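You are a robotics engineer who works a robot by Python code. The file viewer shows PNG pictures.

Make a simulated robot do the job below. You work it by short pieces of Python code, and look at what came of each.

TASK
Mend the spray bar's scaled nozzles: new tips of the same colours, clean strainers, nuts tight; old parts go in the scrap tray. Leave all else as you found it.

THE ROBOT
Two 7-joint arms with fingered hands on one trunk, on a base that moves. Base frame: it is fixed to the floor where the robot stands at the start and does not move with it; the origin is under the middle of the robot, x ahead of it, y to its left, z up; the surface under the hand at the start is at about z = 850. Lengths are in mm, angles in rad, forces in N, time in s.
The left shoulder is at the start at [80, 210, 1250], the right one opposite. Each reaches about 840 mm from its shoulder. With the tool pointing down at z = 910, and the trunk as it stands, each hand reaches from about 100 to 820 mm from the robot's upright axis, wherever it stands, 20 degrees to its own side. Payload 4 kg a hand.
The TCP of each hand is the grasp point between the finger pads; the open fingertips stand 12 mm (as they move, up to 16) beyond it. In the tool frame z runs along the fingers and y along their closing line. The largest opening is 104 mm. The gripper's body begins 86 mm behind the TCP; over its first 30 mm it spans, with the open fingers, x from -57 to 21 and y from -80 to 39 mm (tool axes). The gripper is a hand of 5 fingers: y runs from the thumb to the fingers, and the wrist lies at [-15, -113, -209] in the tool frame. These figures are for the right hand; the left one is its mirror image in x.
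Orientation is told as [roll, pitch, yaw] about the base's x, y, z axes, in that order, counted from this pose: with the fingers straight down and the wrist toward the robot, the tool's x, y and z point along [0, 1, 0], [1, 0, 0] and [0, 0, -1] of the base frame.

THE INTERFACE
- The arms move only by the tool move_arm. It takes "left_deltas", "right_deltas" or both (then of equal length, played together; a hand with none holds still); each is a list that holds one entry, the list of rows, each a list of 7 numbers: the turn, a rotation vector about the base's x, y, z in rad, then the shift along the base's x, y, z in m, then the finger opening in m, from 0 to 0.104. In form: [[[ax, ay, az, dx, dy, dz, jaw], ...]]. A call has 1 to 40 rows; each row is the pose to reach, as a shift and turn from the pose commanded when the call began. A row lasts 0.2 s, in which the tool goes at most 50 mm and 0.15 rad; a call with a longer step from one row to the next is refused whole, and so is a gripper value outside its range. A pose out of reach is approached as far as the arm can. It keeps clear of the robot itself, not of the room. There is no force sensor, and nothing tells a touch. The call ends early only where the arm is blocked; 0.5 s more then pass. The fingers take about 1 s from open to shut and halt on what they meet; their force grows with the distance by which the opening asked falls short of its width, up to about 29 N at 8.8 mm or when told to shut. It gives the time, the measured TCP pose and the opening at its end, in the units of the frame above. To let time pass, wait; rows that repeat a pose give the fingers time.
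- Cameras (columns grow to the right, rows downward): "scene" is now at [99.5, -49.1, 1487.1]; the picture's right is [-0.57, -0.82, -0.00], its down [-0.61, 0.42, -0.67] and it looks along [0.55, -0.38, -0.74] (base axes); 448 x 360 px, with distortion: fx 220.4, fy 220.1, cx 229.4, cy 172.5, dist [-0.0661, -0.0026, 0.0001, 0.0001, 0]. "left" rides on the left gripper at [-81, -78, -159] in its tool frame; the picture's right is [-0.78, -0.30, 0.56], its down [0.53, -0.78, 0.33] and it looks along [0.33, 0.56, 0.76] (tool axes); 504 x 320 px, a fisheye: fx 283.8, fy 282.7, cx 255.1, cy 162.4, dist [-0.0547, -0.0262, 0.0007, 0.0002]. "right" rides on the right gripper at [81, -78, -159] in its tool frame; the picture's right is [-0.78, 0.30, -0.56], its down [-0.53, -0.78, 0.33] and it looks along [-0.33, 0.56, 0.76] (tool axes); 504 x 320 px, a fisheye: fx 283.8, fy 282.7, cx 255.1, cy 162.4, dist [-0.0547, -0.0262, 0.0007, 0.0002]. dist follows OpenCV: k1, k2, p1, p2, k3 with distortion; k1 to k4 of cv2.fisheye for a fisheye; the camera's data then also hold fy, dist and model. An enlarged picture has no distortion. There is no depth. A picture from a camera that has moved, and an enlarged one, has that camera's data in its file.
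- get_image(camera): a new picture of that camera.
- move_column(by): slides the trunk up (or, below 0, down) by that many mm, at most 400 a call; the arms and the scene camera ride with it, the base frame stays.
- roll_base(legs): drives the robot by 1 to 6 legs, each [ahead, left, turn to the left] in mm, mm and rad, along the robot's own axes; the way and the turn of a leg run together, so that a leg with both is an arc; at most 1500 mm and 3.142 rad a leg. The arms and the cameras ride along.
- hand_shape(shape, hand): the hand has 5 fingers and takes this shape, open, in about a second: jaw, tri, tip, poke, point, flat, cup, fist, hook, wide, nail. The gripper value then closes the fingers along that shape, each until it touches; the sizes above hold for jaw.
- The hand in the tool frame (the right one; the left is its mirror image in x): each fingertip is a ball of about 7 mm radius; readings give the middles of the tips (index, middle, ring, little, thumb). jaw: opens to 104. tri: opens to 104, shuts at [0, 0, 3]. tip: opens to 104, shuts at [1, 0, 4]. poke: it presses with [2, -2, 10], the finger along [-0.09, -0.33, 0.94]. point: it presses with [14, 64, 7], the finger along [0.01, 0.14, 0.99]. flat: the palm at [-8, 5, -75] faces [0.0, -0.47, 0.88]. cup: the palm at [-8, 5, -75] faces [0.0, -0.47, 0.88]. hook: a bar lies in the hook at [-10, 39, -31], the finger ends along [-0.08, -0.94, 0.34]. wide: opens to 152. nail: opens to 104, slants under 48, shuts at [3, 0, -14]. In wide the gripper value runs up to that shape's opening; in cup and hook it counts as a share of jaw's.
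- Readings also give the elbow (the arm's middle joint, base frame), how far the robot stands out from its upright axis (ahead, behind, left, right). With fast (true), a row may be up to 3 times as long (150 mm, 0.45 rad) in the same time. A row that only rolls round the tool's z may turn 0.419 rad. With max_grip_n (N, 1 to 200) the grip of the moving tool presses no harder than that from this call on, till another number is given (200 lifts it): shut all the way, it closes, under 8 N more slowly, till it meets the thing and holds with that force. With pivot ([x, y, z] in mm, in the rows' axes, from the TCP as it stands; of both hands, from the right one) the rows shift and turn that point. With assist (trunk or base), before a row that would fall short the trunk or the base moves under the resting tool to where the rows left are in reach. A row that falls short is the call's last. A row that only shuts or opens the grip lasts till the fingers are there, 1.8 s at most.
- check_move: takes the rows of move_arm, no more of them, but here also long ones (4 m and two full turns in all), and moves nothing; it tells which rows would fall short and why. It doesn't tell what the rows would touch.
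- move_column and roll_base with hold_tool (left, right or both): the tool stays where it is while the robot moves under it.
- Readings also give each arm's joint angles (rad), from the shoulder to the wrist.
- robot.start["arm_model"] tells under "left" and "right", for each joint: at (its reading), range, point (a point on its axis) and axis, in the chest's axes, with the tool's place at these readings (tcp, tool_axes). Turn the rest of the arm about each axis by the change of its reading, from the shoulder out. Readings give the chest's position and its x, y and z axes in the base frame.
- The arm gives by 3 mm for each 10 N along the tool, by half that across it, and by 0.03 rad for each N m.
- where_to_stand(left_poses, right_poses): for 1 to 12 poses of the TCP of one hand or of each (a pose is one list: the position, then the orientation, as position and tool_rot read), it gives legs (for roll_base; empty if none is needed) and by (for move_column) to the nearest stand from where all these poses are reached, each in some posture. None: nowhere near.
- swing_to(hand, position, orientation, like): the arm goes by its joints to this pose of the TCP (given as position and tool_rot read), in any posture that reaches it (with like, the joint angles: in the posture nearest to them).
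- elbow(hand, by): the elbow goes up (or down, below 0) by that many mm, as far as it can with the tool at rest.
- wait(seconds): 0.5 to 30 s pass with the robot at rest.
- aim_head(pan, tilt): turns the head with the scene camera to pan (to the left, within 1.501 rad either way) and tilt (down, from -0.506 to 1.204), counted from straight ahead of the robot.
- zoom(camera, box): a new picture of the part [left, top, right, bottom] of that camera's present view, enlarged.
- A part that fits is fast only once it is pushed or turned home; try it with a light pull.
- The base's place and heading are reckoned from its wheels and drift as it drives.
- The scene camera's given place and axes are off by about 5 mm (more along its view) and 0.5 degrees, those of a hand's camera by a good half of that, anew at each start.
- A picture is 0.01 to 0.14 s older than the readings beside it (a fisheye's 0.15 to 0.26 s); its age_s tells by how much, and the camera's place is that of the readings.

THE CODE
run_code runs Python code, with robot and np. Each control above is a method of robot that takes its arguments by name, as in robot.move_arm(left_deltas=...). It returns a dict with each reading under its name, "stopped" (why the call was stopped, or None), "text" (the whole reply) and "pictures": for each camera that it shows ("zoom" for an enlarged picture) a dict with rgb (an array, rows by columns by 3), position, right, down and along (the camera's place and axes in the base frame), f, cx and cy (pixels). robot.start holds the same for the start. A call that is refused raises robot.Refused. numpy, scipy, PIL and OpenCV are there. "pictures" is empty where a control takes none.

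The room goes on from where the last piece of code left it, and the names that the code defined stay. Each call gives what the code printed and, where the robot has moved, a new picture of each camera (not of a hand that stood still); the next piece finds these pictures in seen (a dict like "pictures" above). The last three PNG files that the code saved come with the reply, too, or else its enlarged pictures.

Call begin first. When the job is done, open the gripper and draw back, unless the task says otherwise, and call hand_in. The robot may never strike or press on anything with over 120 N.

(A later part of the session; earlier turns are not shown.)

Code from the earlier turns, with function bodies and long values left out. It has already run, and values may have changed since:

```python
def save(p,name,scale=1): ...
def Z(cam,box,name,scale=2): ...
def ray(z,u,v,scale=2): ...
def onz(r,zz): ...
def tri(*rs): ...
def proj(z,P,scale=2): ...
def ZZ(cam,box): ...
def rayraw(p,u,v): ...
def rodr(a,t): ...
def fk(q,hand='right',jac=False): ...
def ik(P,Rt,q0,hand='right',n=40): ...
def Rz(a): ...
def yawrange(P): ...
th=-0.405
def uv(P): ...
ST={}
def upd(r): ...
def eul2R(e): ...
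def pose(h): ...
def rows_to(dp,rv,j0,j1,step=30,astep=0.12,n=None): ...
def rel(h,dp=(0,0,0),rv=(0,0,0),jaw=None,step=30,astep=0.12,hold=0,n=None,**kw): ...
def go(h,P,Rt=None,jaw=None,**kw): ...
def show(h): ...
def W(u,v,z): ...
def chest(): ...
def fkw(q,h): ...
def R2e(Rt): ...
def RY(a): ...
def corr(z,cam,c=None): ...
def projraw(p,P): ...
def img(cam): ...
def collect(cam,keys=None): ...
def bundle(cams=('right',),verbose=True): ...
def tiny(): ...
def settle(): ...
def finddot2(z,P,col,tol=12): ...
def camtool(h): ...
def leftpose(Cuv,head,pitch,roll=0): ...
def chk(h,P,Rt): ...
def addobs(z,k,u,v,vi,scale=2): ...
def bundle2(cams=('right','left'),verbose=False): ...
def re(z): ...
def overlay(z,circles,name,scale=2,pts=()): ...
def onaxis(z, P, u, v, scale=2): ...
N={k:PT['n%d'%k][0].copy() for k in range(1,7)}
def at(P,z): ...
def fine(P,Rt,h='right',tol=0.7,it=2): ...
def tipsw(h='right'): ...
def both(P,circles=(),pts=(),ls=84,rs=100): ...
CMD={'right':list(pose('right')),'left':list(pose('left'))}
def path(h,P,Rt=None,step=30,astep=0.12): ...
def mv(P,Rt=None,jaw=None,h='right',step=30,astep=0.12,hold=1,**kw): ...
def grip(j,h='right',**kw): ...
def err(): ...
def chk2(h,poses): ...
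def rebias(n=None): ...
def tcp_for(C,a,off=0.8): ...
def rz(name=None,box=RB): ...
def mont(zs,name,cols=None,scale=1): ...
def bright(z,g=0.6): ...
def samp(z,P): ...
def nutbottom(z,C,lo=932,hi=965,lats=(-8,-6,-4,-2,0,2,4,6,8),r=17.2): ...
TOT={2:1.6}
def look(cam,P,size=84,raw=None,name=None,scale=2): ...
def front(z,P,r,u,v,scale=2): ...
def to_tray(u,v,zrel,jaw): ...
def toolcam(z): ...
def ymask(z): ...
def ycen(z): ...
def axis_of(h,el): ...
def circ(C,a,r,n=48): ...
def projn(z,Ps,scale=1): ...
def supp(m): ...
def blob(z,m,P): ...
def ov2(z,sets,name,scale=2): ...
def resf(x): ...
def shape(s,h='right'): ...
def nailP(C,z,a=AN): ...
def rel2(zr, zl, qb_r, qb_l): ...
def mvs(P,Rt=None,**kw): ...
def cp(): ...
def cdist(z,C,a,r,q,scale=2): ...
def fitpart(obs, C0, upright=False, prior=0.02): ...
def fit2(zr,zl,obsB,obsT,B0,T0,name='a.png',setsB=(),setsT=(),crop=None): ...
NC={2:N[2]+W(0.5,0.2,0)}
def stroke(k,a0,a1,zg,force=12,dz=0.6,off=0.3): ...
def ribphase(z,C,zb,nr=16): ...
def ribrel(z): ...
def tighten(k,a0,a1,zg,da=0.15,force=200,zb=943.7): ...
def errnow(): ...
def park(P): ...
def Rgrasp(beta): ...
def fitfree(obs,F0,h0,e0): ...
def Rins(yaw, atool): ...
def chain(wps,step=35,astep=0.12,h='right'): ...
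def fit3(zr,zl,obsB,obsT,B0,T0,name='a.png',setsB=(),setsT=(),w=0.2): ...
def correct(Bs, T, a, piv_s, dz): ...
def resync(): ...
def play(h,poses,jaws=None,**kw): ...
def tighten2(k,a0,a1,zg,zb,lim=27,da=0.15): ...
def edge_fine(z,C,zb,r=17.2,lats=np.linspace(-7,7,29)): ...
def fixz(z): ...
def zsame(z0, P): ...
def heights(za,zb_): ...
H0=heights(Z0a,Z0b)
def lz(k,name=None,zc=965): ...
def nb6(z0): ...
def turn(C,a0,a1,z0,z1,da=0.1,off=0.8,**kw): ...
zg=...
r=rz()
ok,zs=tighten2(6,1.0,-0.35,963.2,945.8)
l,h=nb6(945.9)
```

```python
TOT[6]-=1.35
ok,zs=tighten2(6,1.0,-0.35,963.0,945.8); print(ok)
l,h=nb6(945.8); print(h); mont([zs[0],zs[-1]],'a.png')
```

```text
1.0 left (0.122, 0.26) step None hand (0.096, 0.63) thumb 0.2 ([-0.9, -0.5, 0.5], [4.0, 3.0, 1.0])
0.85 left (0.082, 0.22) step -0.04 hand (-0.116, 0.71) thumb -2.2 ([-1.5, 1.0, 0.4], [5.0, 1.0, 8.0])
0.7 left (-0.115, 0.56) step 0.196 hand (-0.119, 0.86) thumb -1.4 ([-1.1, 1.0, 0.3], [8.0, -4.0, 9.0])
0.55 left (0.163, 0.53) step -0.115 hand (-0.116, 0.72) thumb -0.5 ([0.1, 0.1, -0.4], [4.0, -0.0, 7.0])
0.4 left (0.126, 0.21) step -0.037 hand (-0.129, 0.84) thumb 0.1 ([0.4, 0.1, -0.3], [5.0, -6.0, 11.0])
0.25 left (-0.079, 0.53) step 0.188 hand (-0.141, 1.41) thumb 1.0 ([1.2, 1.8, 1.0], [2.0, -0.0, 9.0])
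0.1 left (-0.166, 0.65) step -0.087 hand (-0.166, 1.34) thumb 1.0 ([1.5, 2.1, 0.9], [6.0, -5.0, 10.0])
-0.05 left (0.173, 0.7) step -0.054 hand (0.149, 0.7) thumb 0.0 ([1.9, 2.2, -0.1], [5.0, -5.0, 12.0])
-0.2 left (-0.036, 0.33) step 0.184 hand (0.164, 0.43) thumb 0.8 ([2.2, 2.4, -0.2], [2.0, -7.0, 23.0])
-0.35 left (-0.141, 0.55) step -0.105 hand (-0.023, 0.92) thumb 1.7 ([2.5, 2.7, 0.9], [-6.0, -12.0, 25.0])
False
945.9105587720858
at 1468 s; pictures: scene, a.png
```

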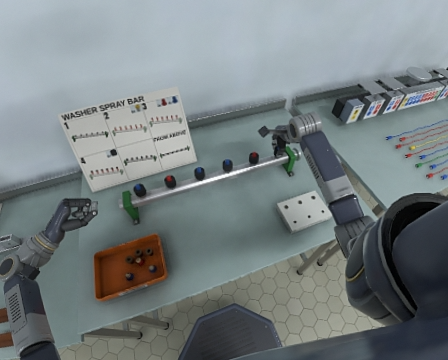

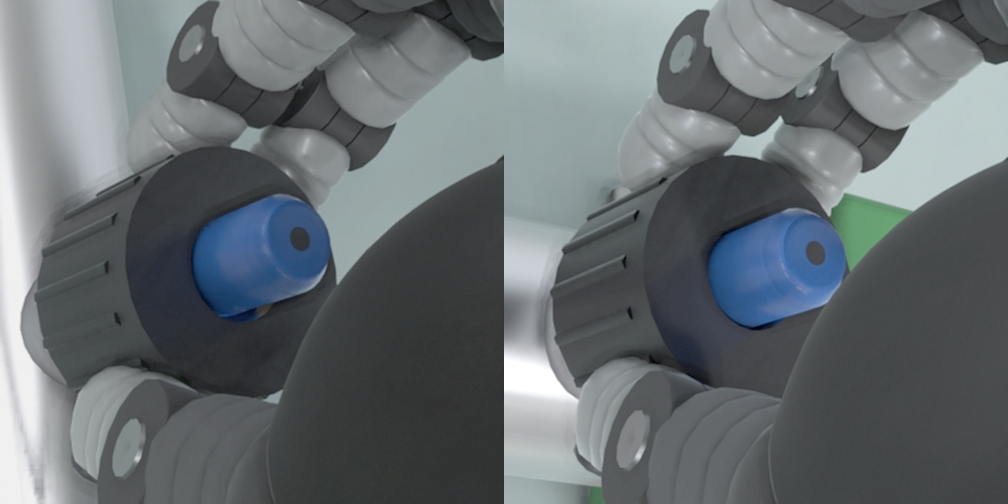

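```python
grip(48); settle(); l,h=nb6(945.8); print('free',h)
ok,zs=tighten2(6,1.0,0.25,963.0,945.8); print(ok)
mont([zs[0],zs[-1]],'a.png')
grip(48); settle(); l,h=nb6(945.8); print('free',h)
```

```text
free 945.6269988536822
1.0 left (-0.167, 1.05) step None hand (0.021, 0.61) thumb 0.3 ([0.6, 0.1, 0.9], [9.0, 3.0, 4.0])
0.85 left (-0.171, 1.0) step -0.004 hand (-0.11, 0.74) thumb -3.1 ([-1.2, -0.9, 0.1], [3.0, -3.0, 12.0])
0.7 left (-0.191, 0.68) step -0.02 hand (0.042, 0.76) thumb -5.2 ([-0.5, 1.4, -0.9], [6.0, 0.0, 23.0])
0.55 left (0.153, 0.27) step -0.049 hand (0.092, 0.36) thumb -4.3 ([-0.8, -0.9, -0.5], [3.0, -3.0, 21.0])
0.4 left (-0.108, 0.33) step 0.132 hand (0.037, 0.4) thumb -5.4 ([-0.8, -0.5, -0.6], [8.0, -3.0, 24.0])
0.25 left (-0.143, 0.76) step -0.035 hand (-0.042, 0.35) thumb -7.6 ([-0.7, -0.4, -0.6], [6.0, -7.0, 28.0])
True
free 945.5847499489771
at 1484 s; pictures: scene, right, a.png
```

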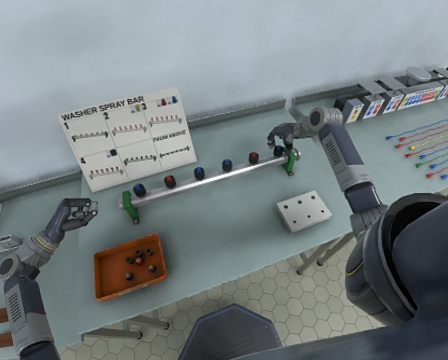

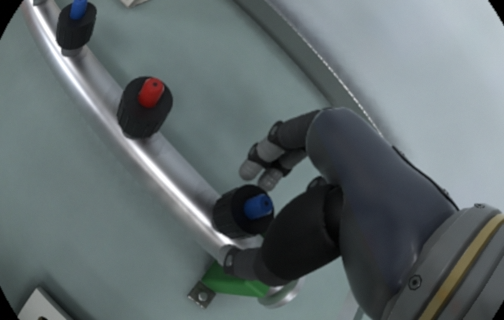

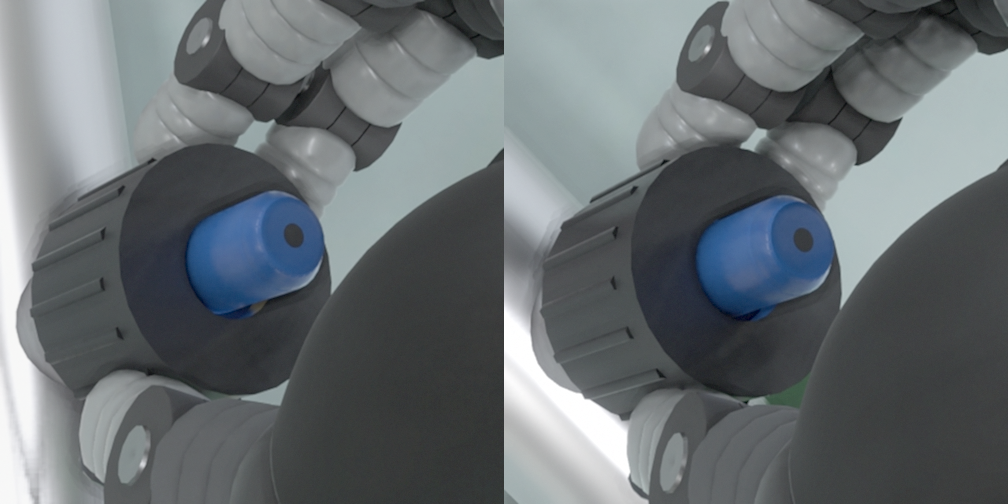

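```python
grip(52); mv(at(cp(),1030),step=12); mvs(W(640,-400,1060),RY(0.4))
for i in range(2):
    za=look('left',W(764,-52,965),84); zb_=look('left',W(760,-350,975),84); print((heights(za,zb_)-H0).round(2)); settle()
save(za,'a.png',2); save(zb_,'b.png',2)
look('scene',W(760,-200,960),200,name='c.png')
```

```text
[-0.49 -0.35   nan -0.15 -0.06 -0.05]
[-0.55 -0.38   nan -0.21 -0.08 -0.2 ]
at 1489 s; pictures: scene, right, a.png, b.png, c.png
```

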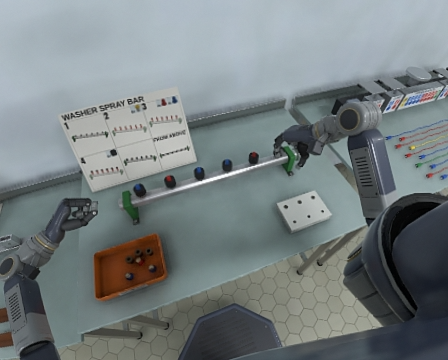

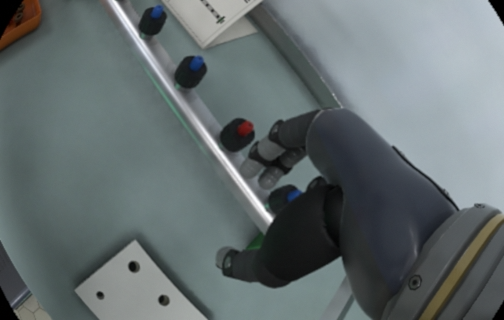

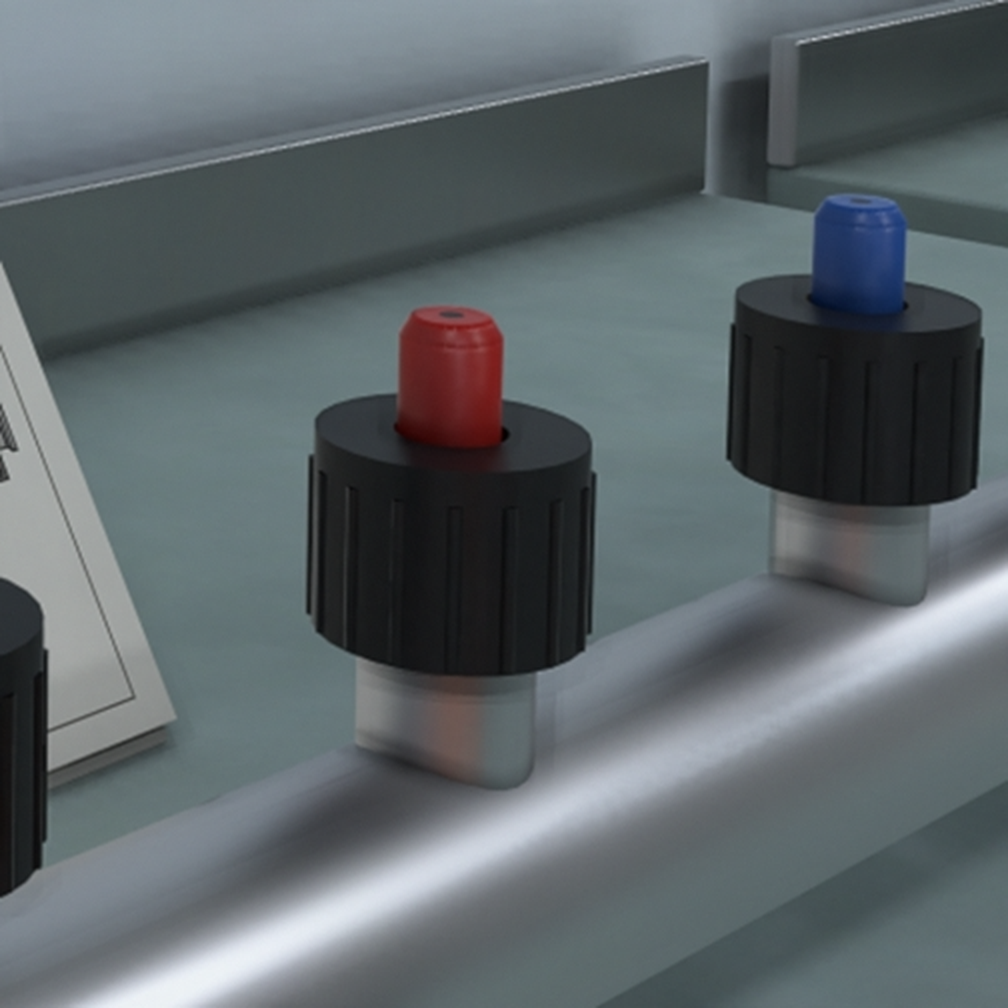

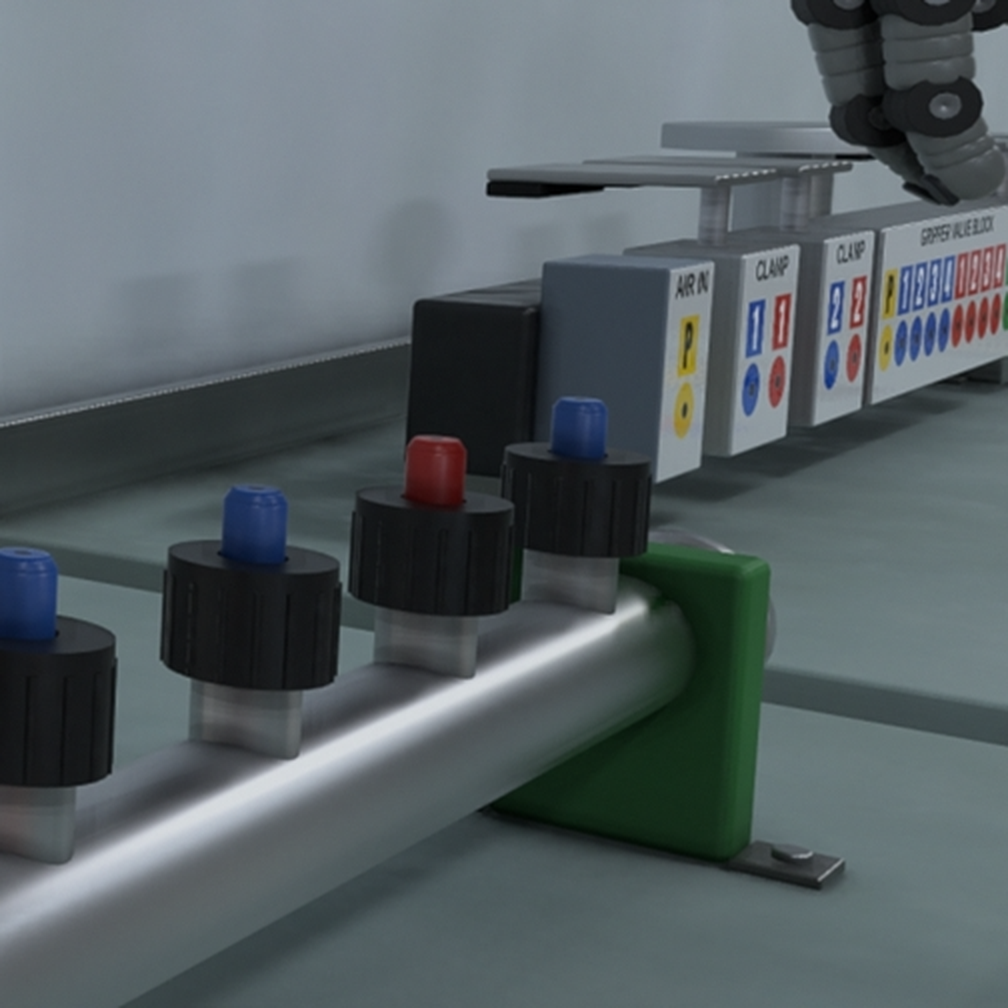

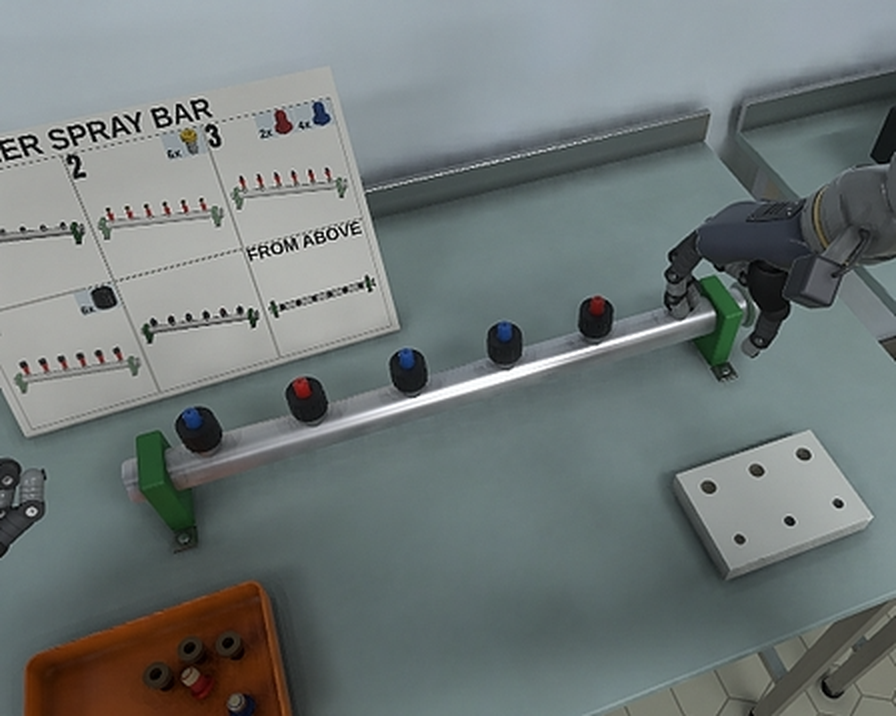

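```python
mv(tcp_for(at(NC[6],1030),0.7,0.3),RY(0.7)); grip(48); mvs(tcp_for(at(NC[6],963),0.7,0.3),step=12)
rA=rz(); pa=[ribphase(lz(6),N[6],945.6) for i in range(2)]; print('before',pa,ribrel(rA))
ok,zs=tighten2(6,0.85,0.1,963.0,945.6,lim=27); print(ok)
grip(48); ac=R2e(CMD['right'][1])[2]-th; turn(NC[6],ac,0.7,963,963,da=0.15,off=0.3); settle()
rB=rz(); pb=[ribphase(lz(6),N[6],945.6) for i in range(2)]; print('after',pb,ribrel(rB),nb6(945.8)[1])
mont([bright(rA),bright(rB)],'a.png')
```

```text
before [(-0.162, 0.69), (-0.161, 0.72)] (0.117, 0.46)
0.85 left (-0.135, 0.52) step None hand (-0.156, 1.26) thumb 0.2 ([-0.4, -1.6, -0.5], [3.0, 1.0, 1.0])
0.7 left (-0.114, 0.75) step 0.021 hand (-0.025, 0.72) thumb -3.2 ([-2.1, -0.2, 0.3], [6.0, -2.0, 8.0])
0.55 left (-0.132, 0.53) step -0.018 hand (-0.088, 0.62) thumb -4.6 ([0.5, -0.6, -1.2], [8.0, 0.0, 22.0])
0.4 left (-0.148, 0.75) step -0.016 hand (-0.169, 0.52) thumb -5.0 ([-0.6, -1.1, 0.0], [3.0, -3.0, 20.0])
0.25 left (-0.172, 0.74) step -0.024 hand (0.077, 0.21) thumb -6.8 ([-0.4, -0.8, -0.1], [8.0, -3.0, 25.0])
0.1 left (-0.193, 0.53) step -0.021 hand (0.022, 0.29) thumb -7.5 ([-0.4, -0.4, -0.2], [10.0, -5.0, 27.0])
True
after [(0.169, 0.47), (0.167, 0.48)] (-0.146, 0.55) 945.4501453757273
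at 1507 s; pictures: scene, right, a.png
```

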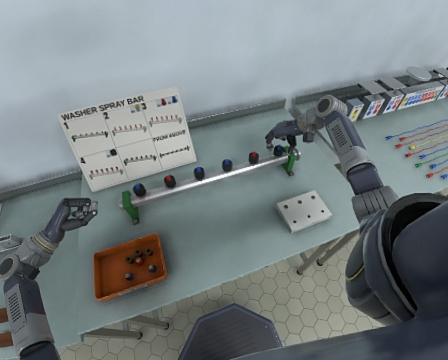

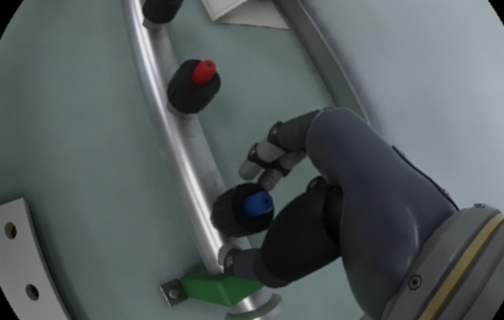

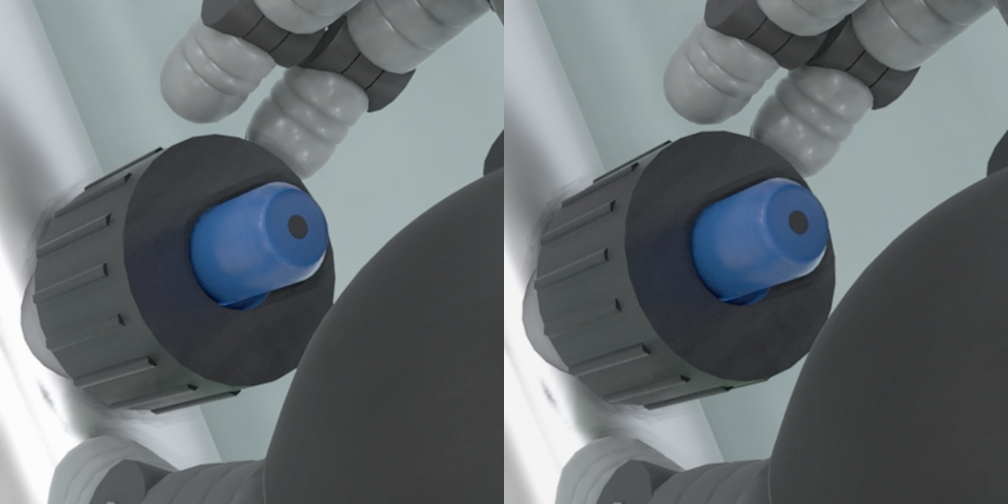

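```python
grip(52); mv(at(cp(),1040),step=12); mv(W(600,-470,1100),RY(0.4)); grip(104,max_grip_n=200); settle()
ims=[look('scene',at(N[k],975),28)['rgb'] for k in range(1,7)]
from PIL import Image
row=lambda L: np.hstack([np.array(Image.fromarray(np.uint8(i)).resize((420,336))) for i in L])
Image.fromarray(np.vstack([row(ims[:3]),row(ims[3:])])).save('a.png')
look('scene',W(570,128,860),90,name='b.png')
```

```text
at 1513 s; pictures: scene, right, a.png, b.png
```

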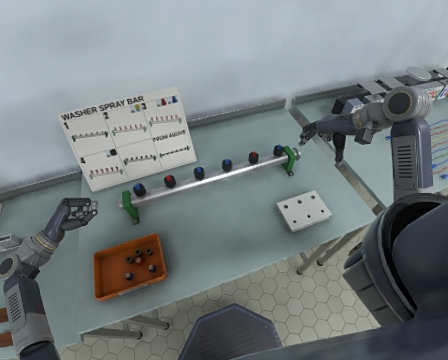

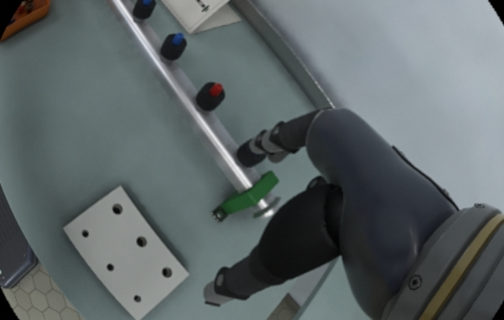

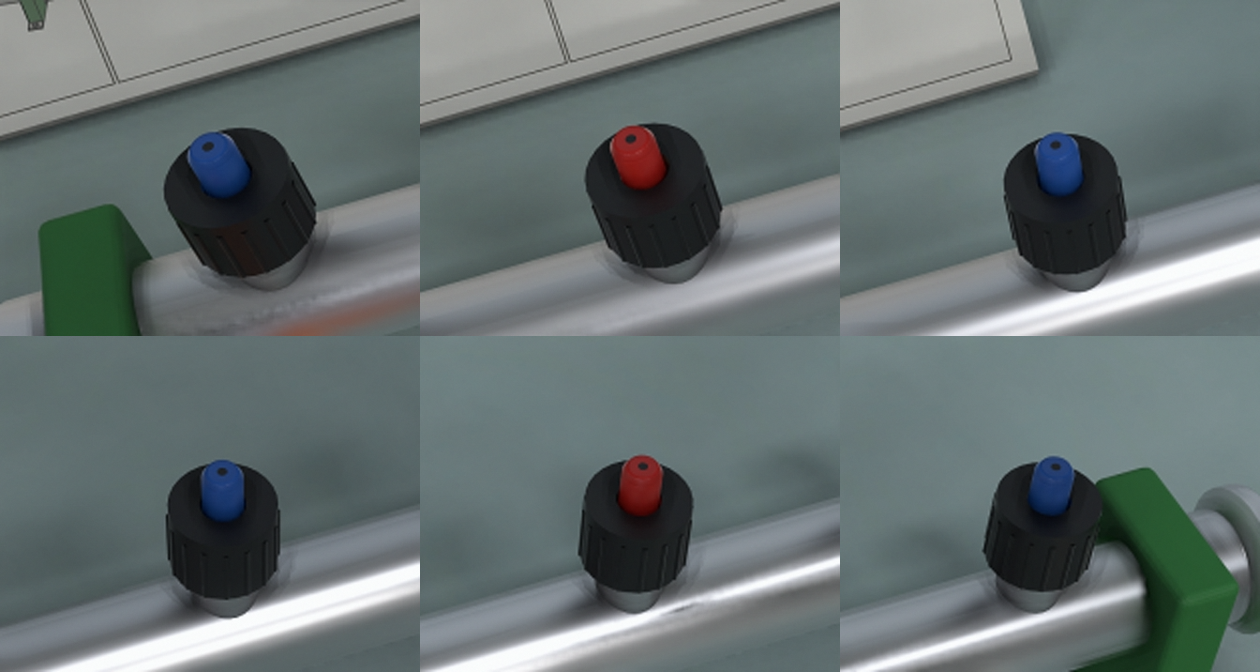

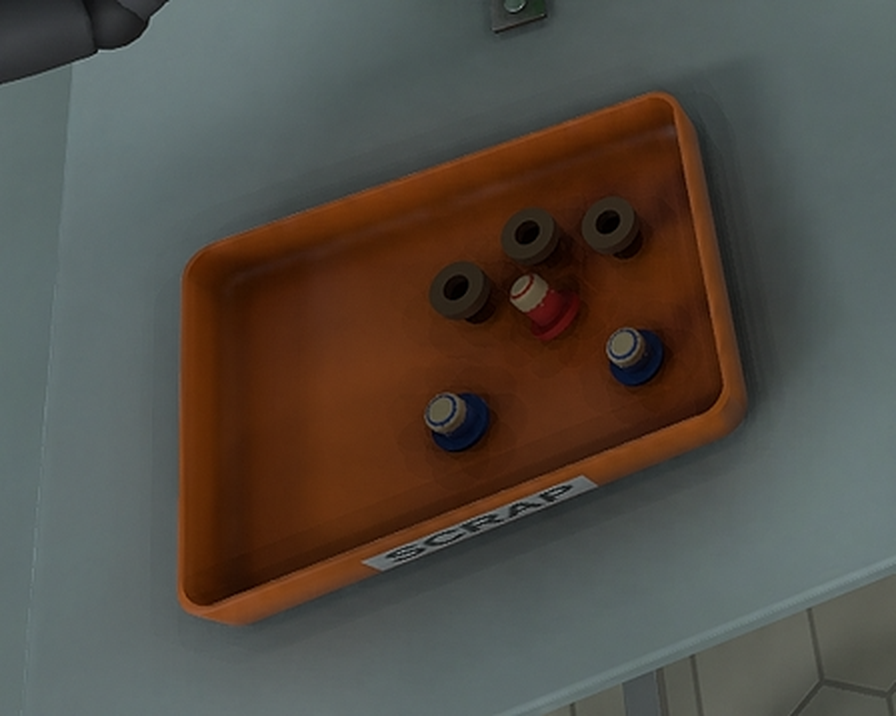

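```python
hs=[]
for i in range(3):
    za=look('left',W(764,-52,965),84); zb_=look('left',W(760,-350,975),84); hs.append(heights(za,zb_)-H0); settle()
print(np.mean(hs,0).round(2))
mv(W(480,-420,1130),RY(0.4)); shape('jaw')
p,_=pose('left'); r=go('left',p+np.array([0,0,110.])); print(uv(pose('left')[0]))
r=go('left',W(560,330,1170)); print(uv(pose('left')[0]), r['stopped'])
upd(robot.hand_shape(shape='jaw',hand='left')); settle()
print(ST['left_opening'],ST['right_opening'],uv(pose('right')[0]))
g=robot.get_image(camera='scene')['pictures']['scene']; Image.fromarray(np.uint8(g['rgb'])).resize((1120,900),Image.LANCZOS).save('a.png')
```

```text
[-0.55 -0.39   nan -0.19 -0.05 -0.11]
[ 689.41  138.98 1139.1 ]
[ 559.7   332.42 1169.6 ] None
95.3 102.8 [ 480.47 -421.05 1132.  ]
at 1524 s; pictures: scene, right, left, a.png
```

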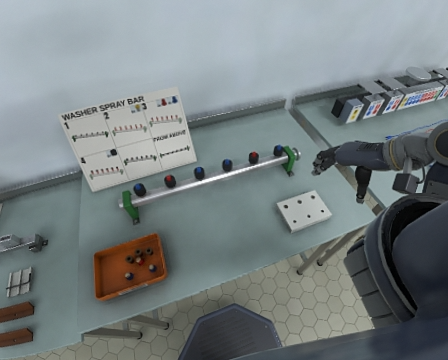

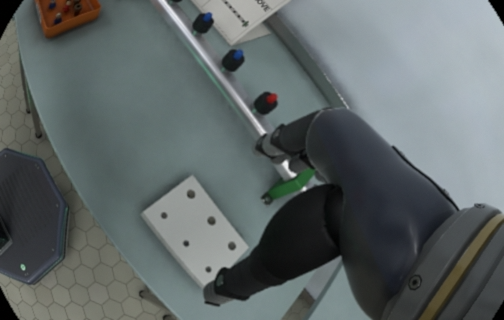

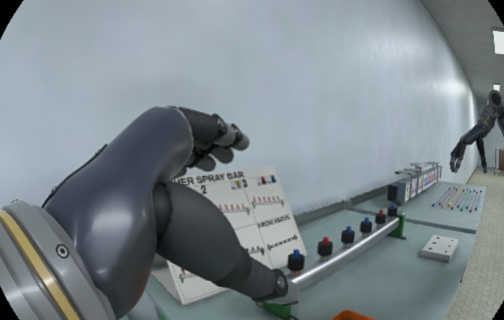

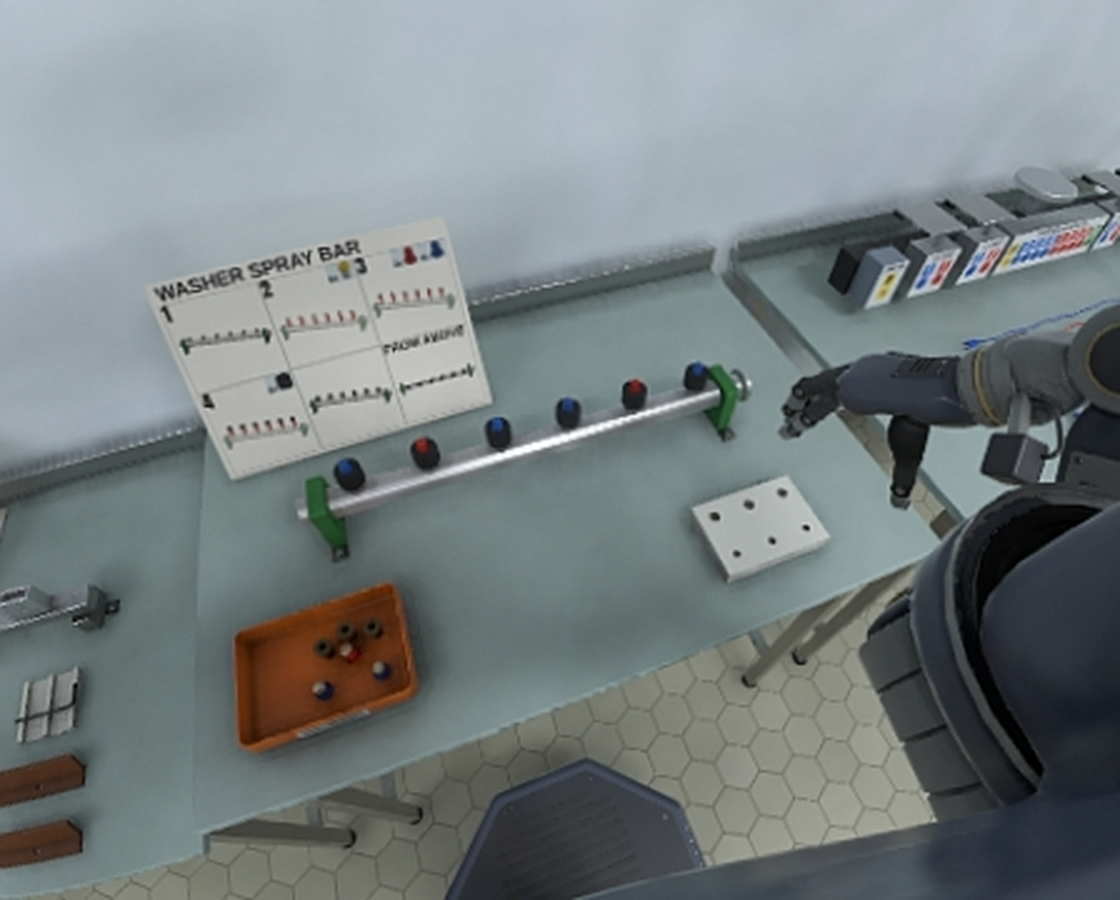

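Request:
hand_in()

```text
Handed in.
```

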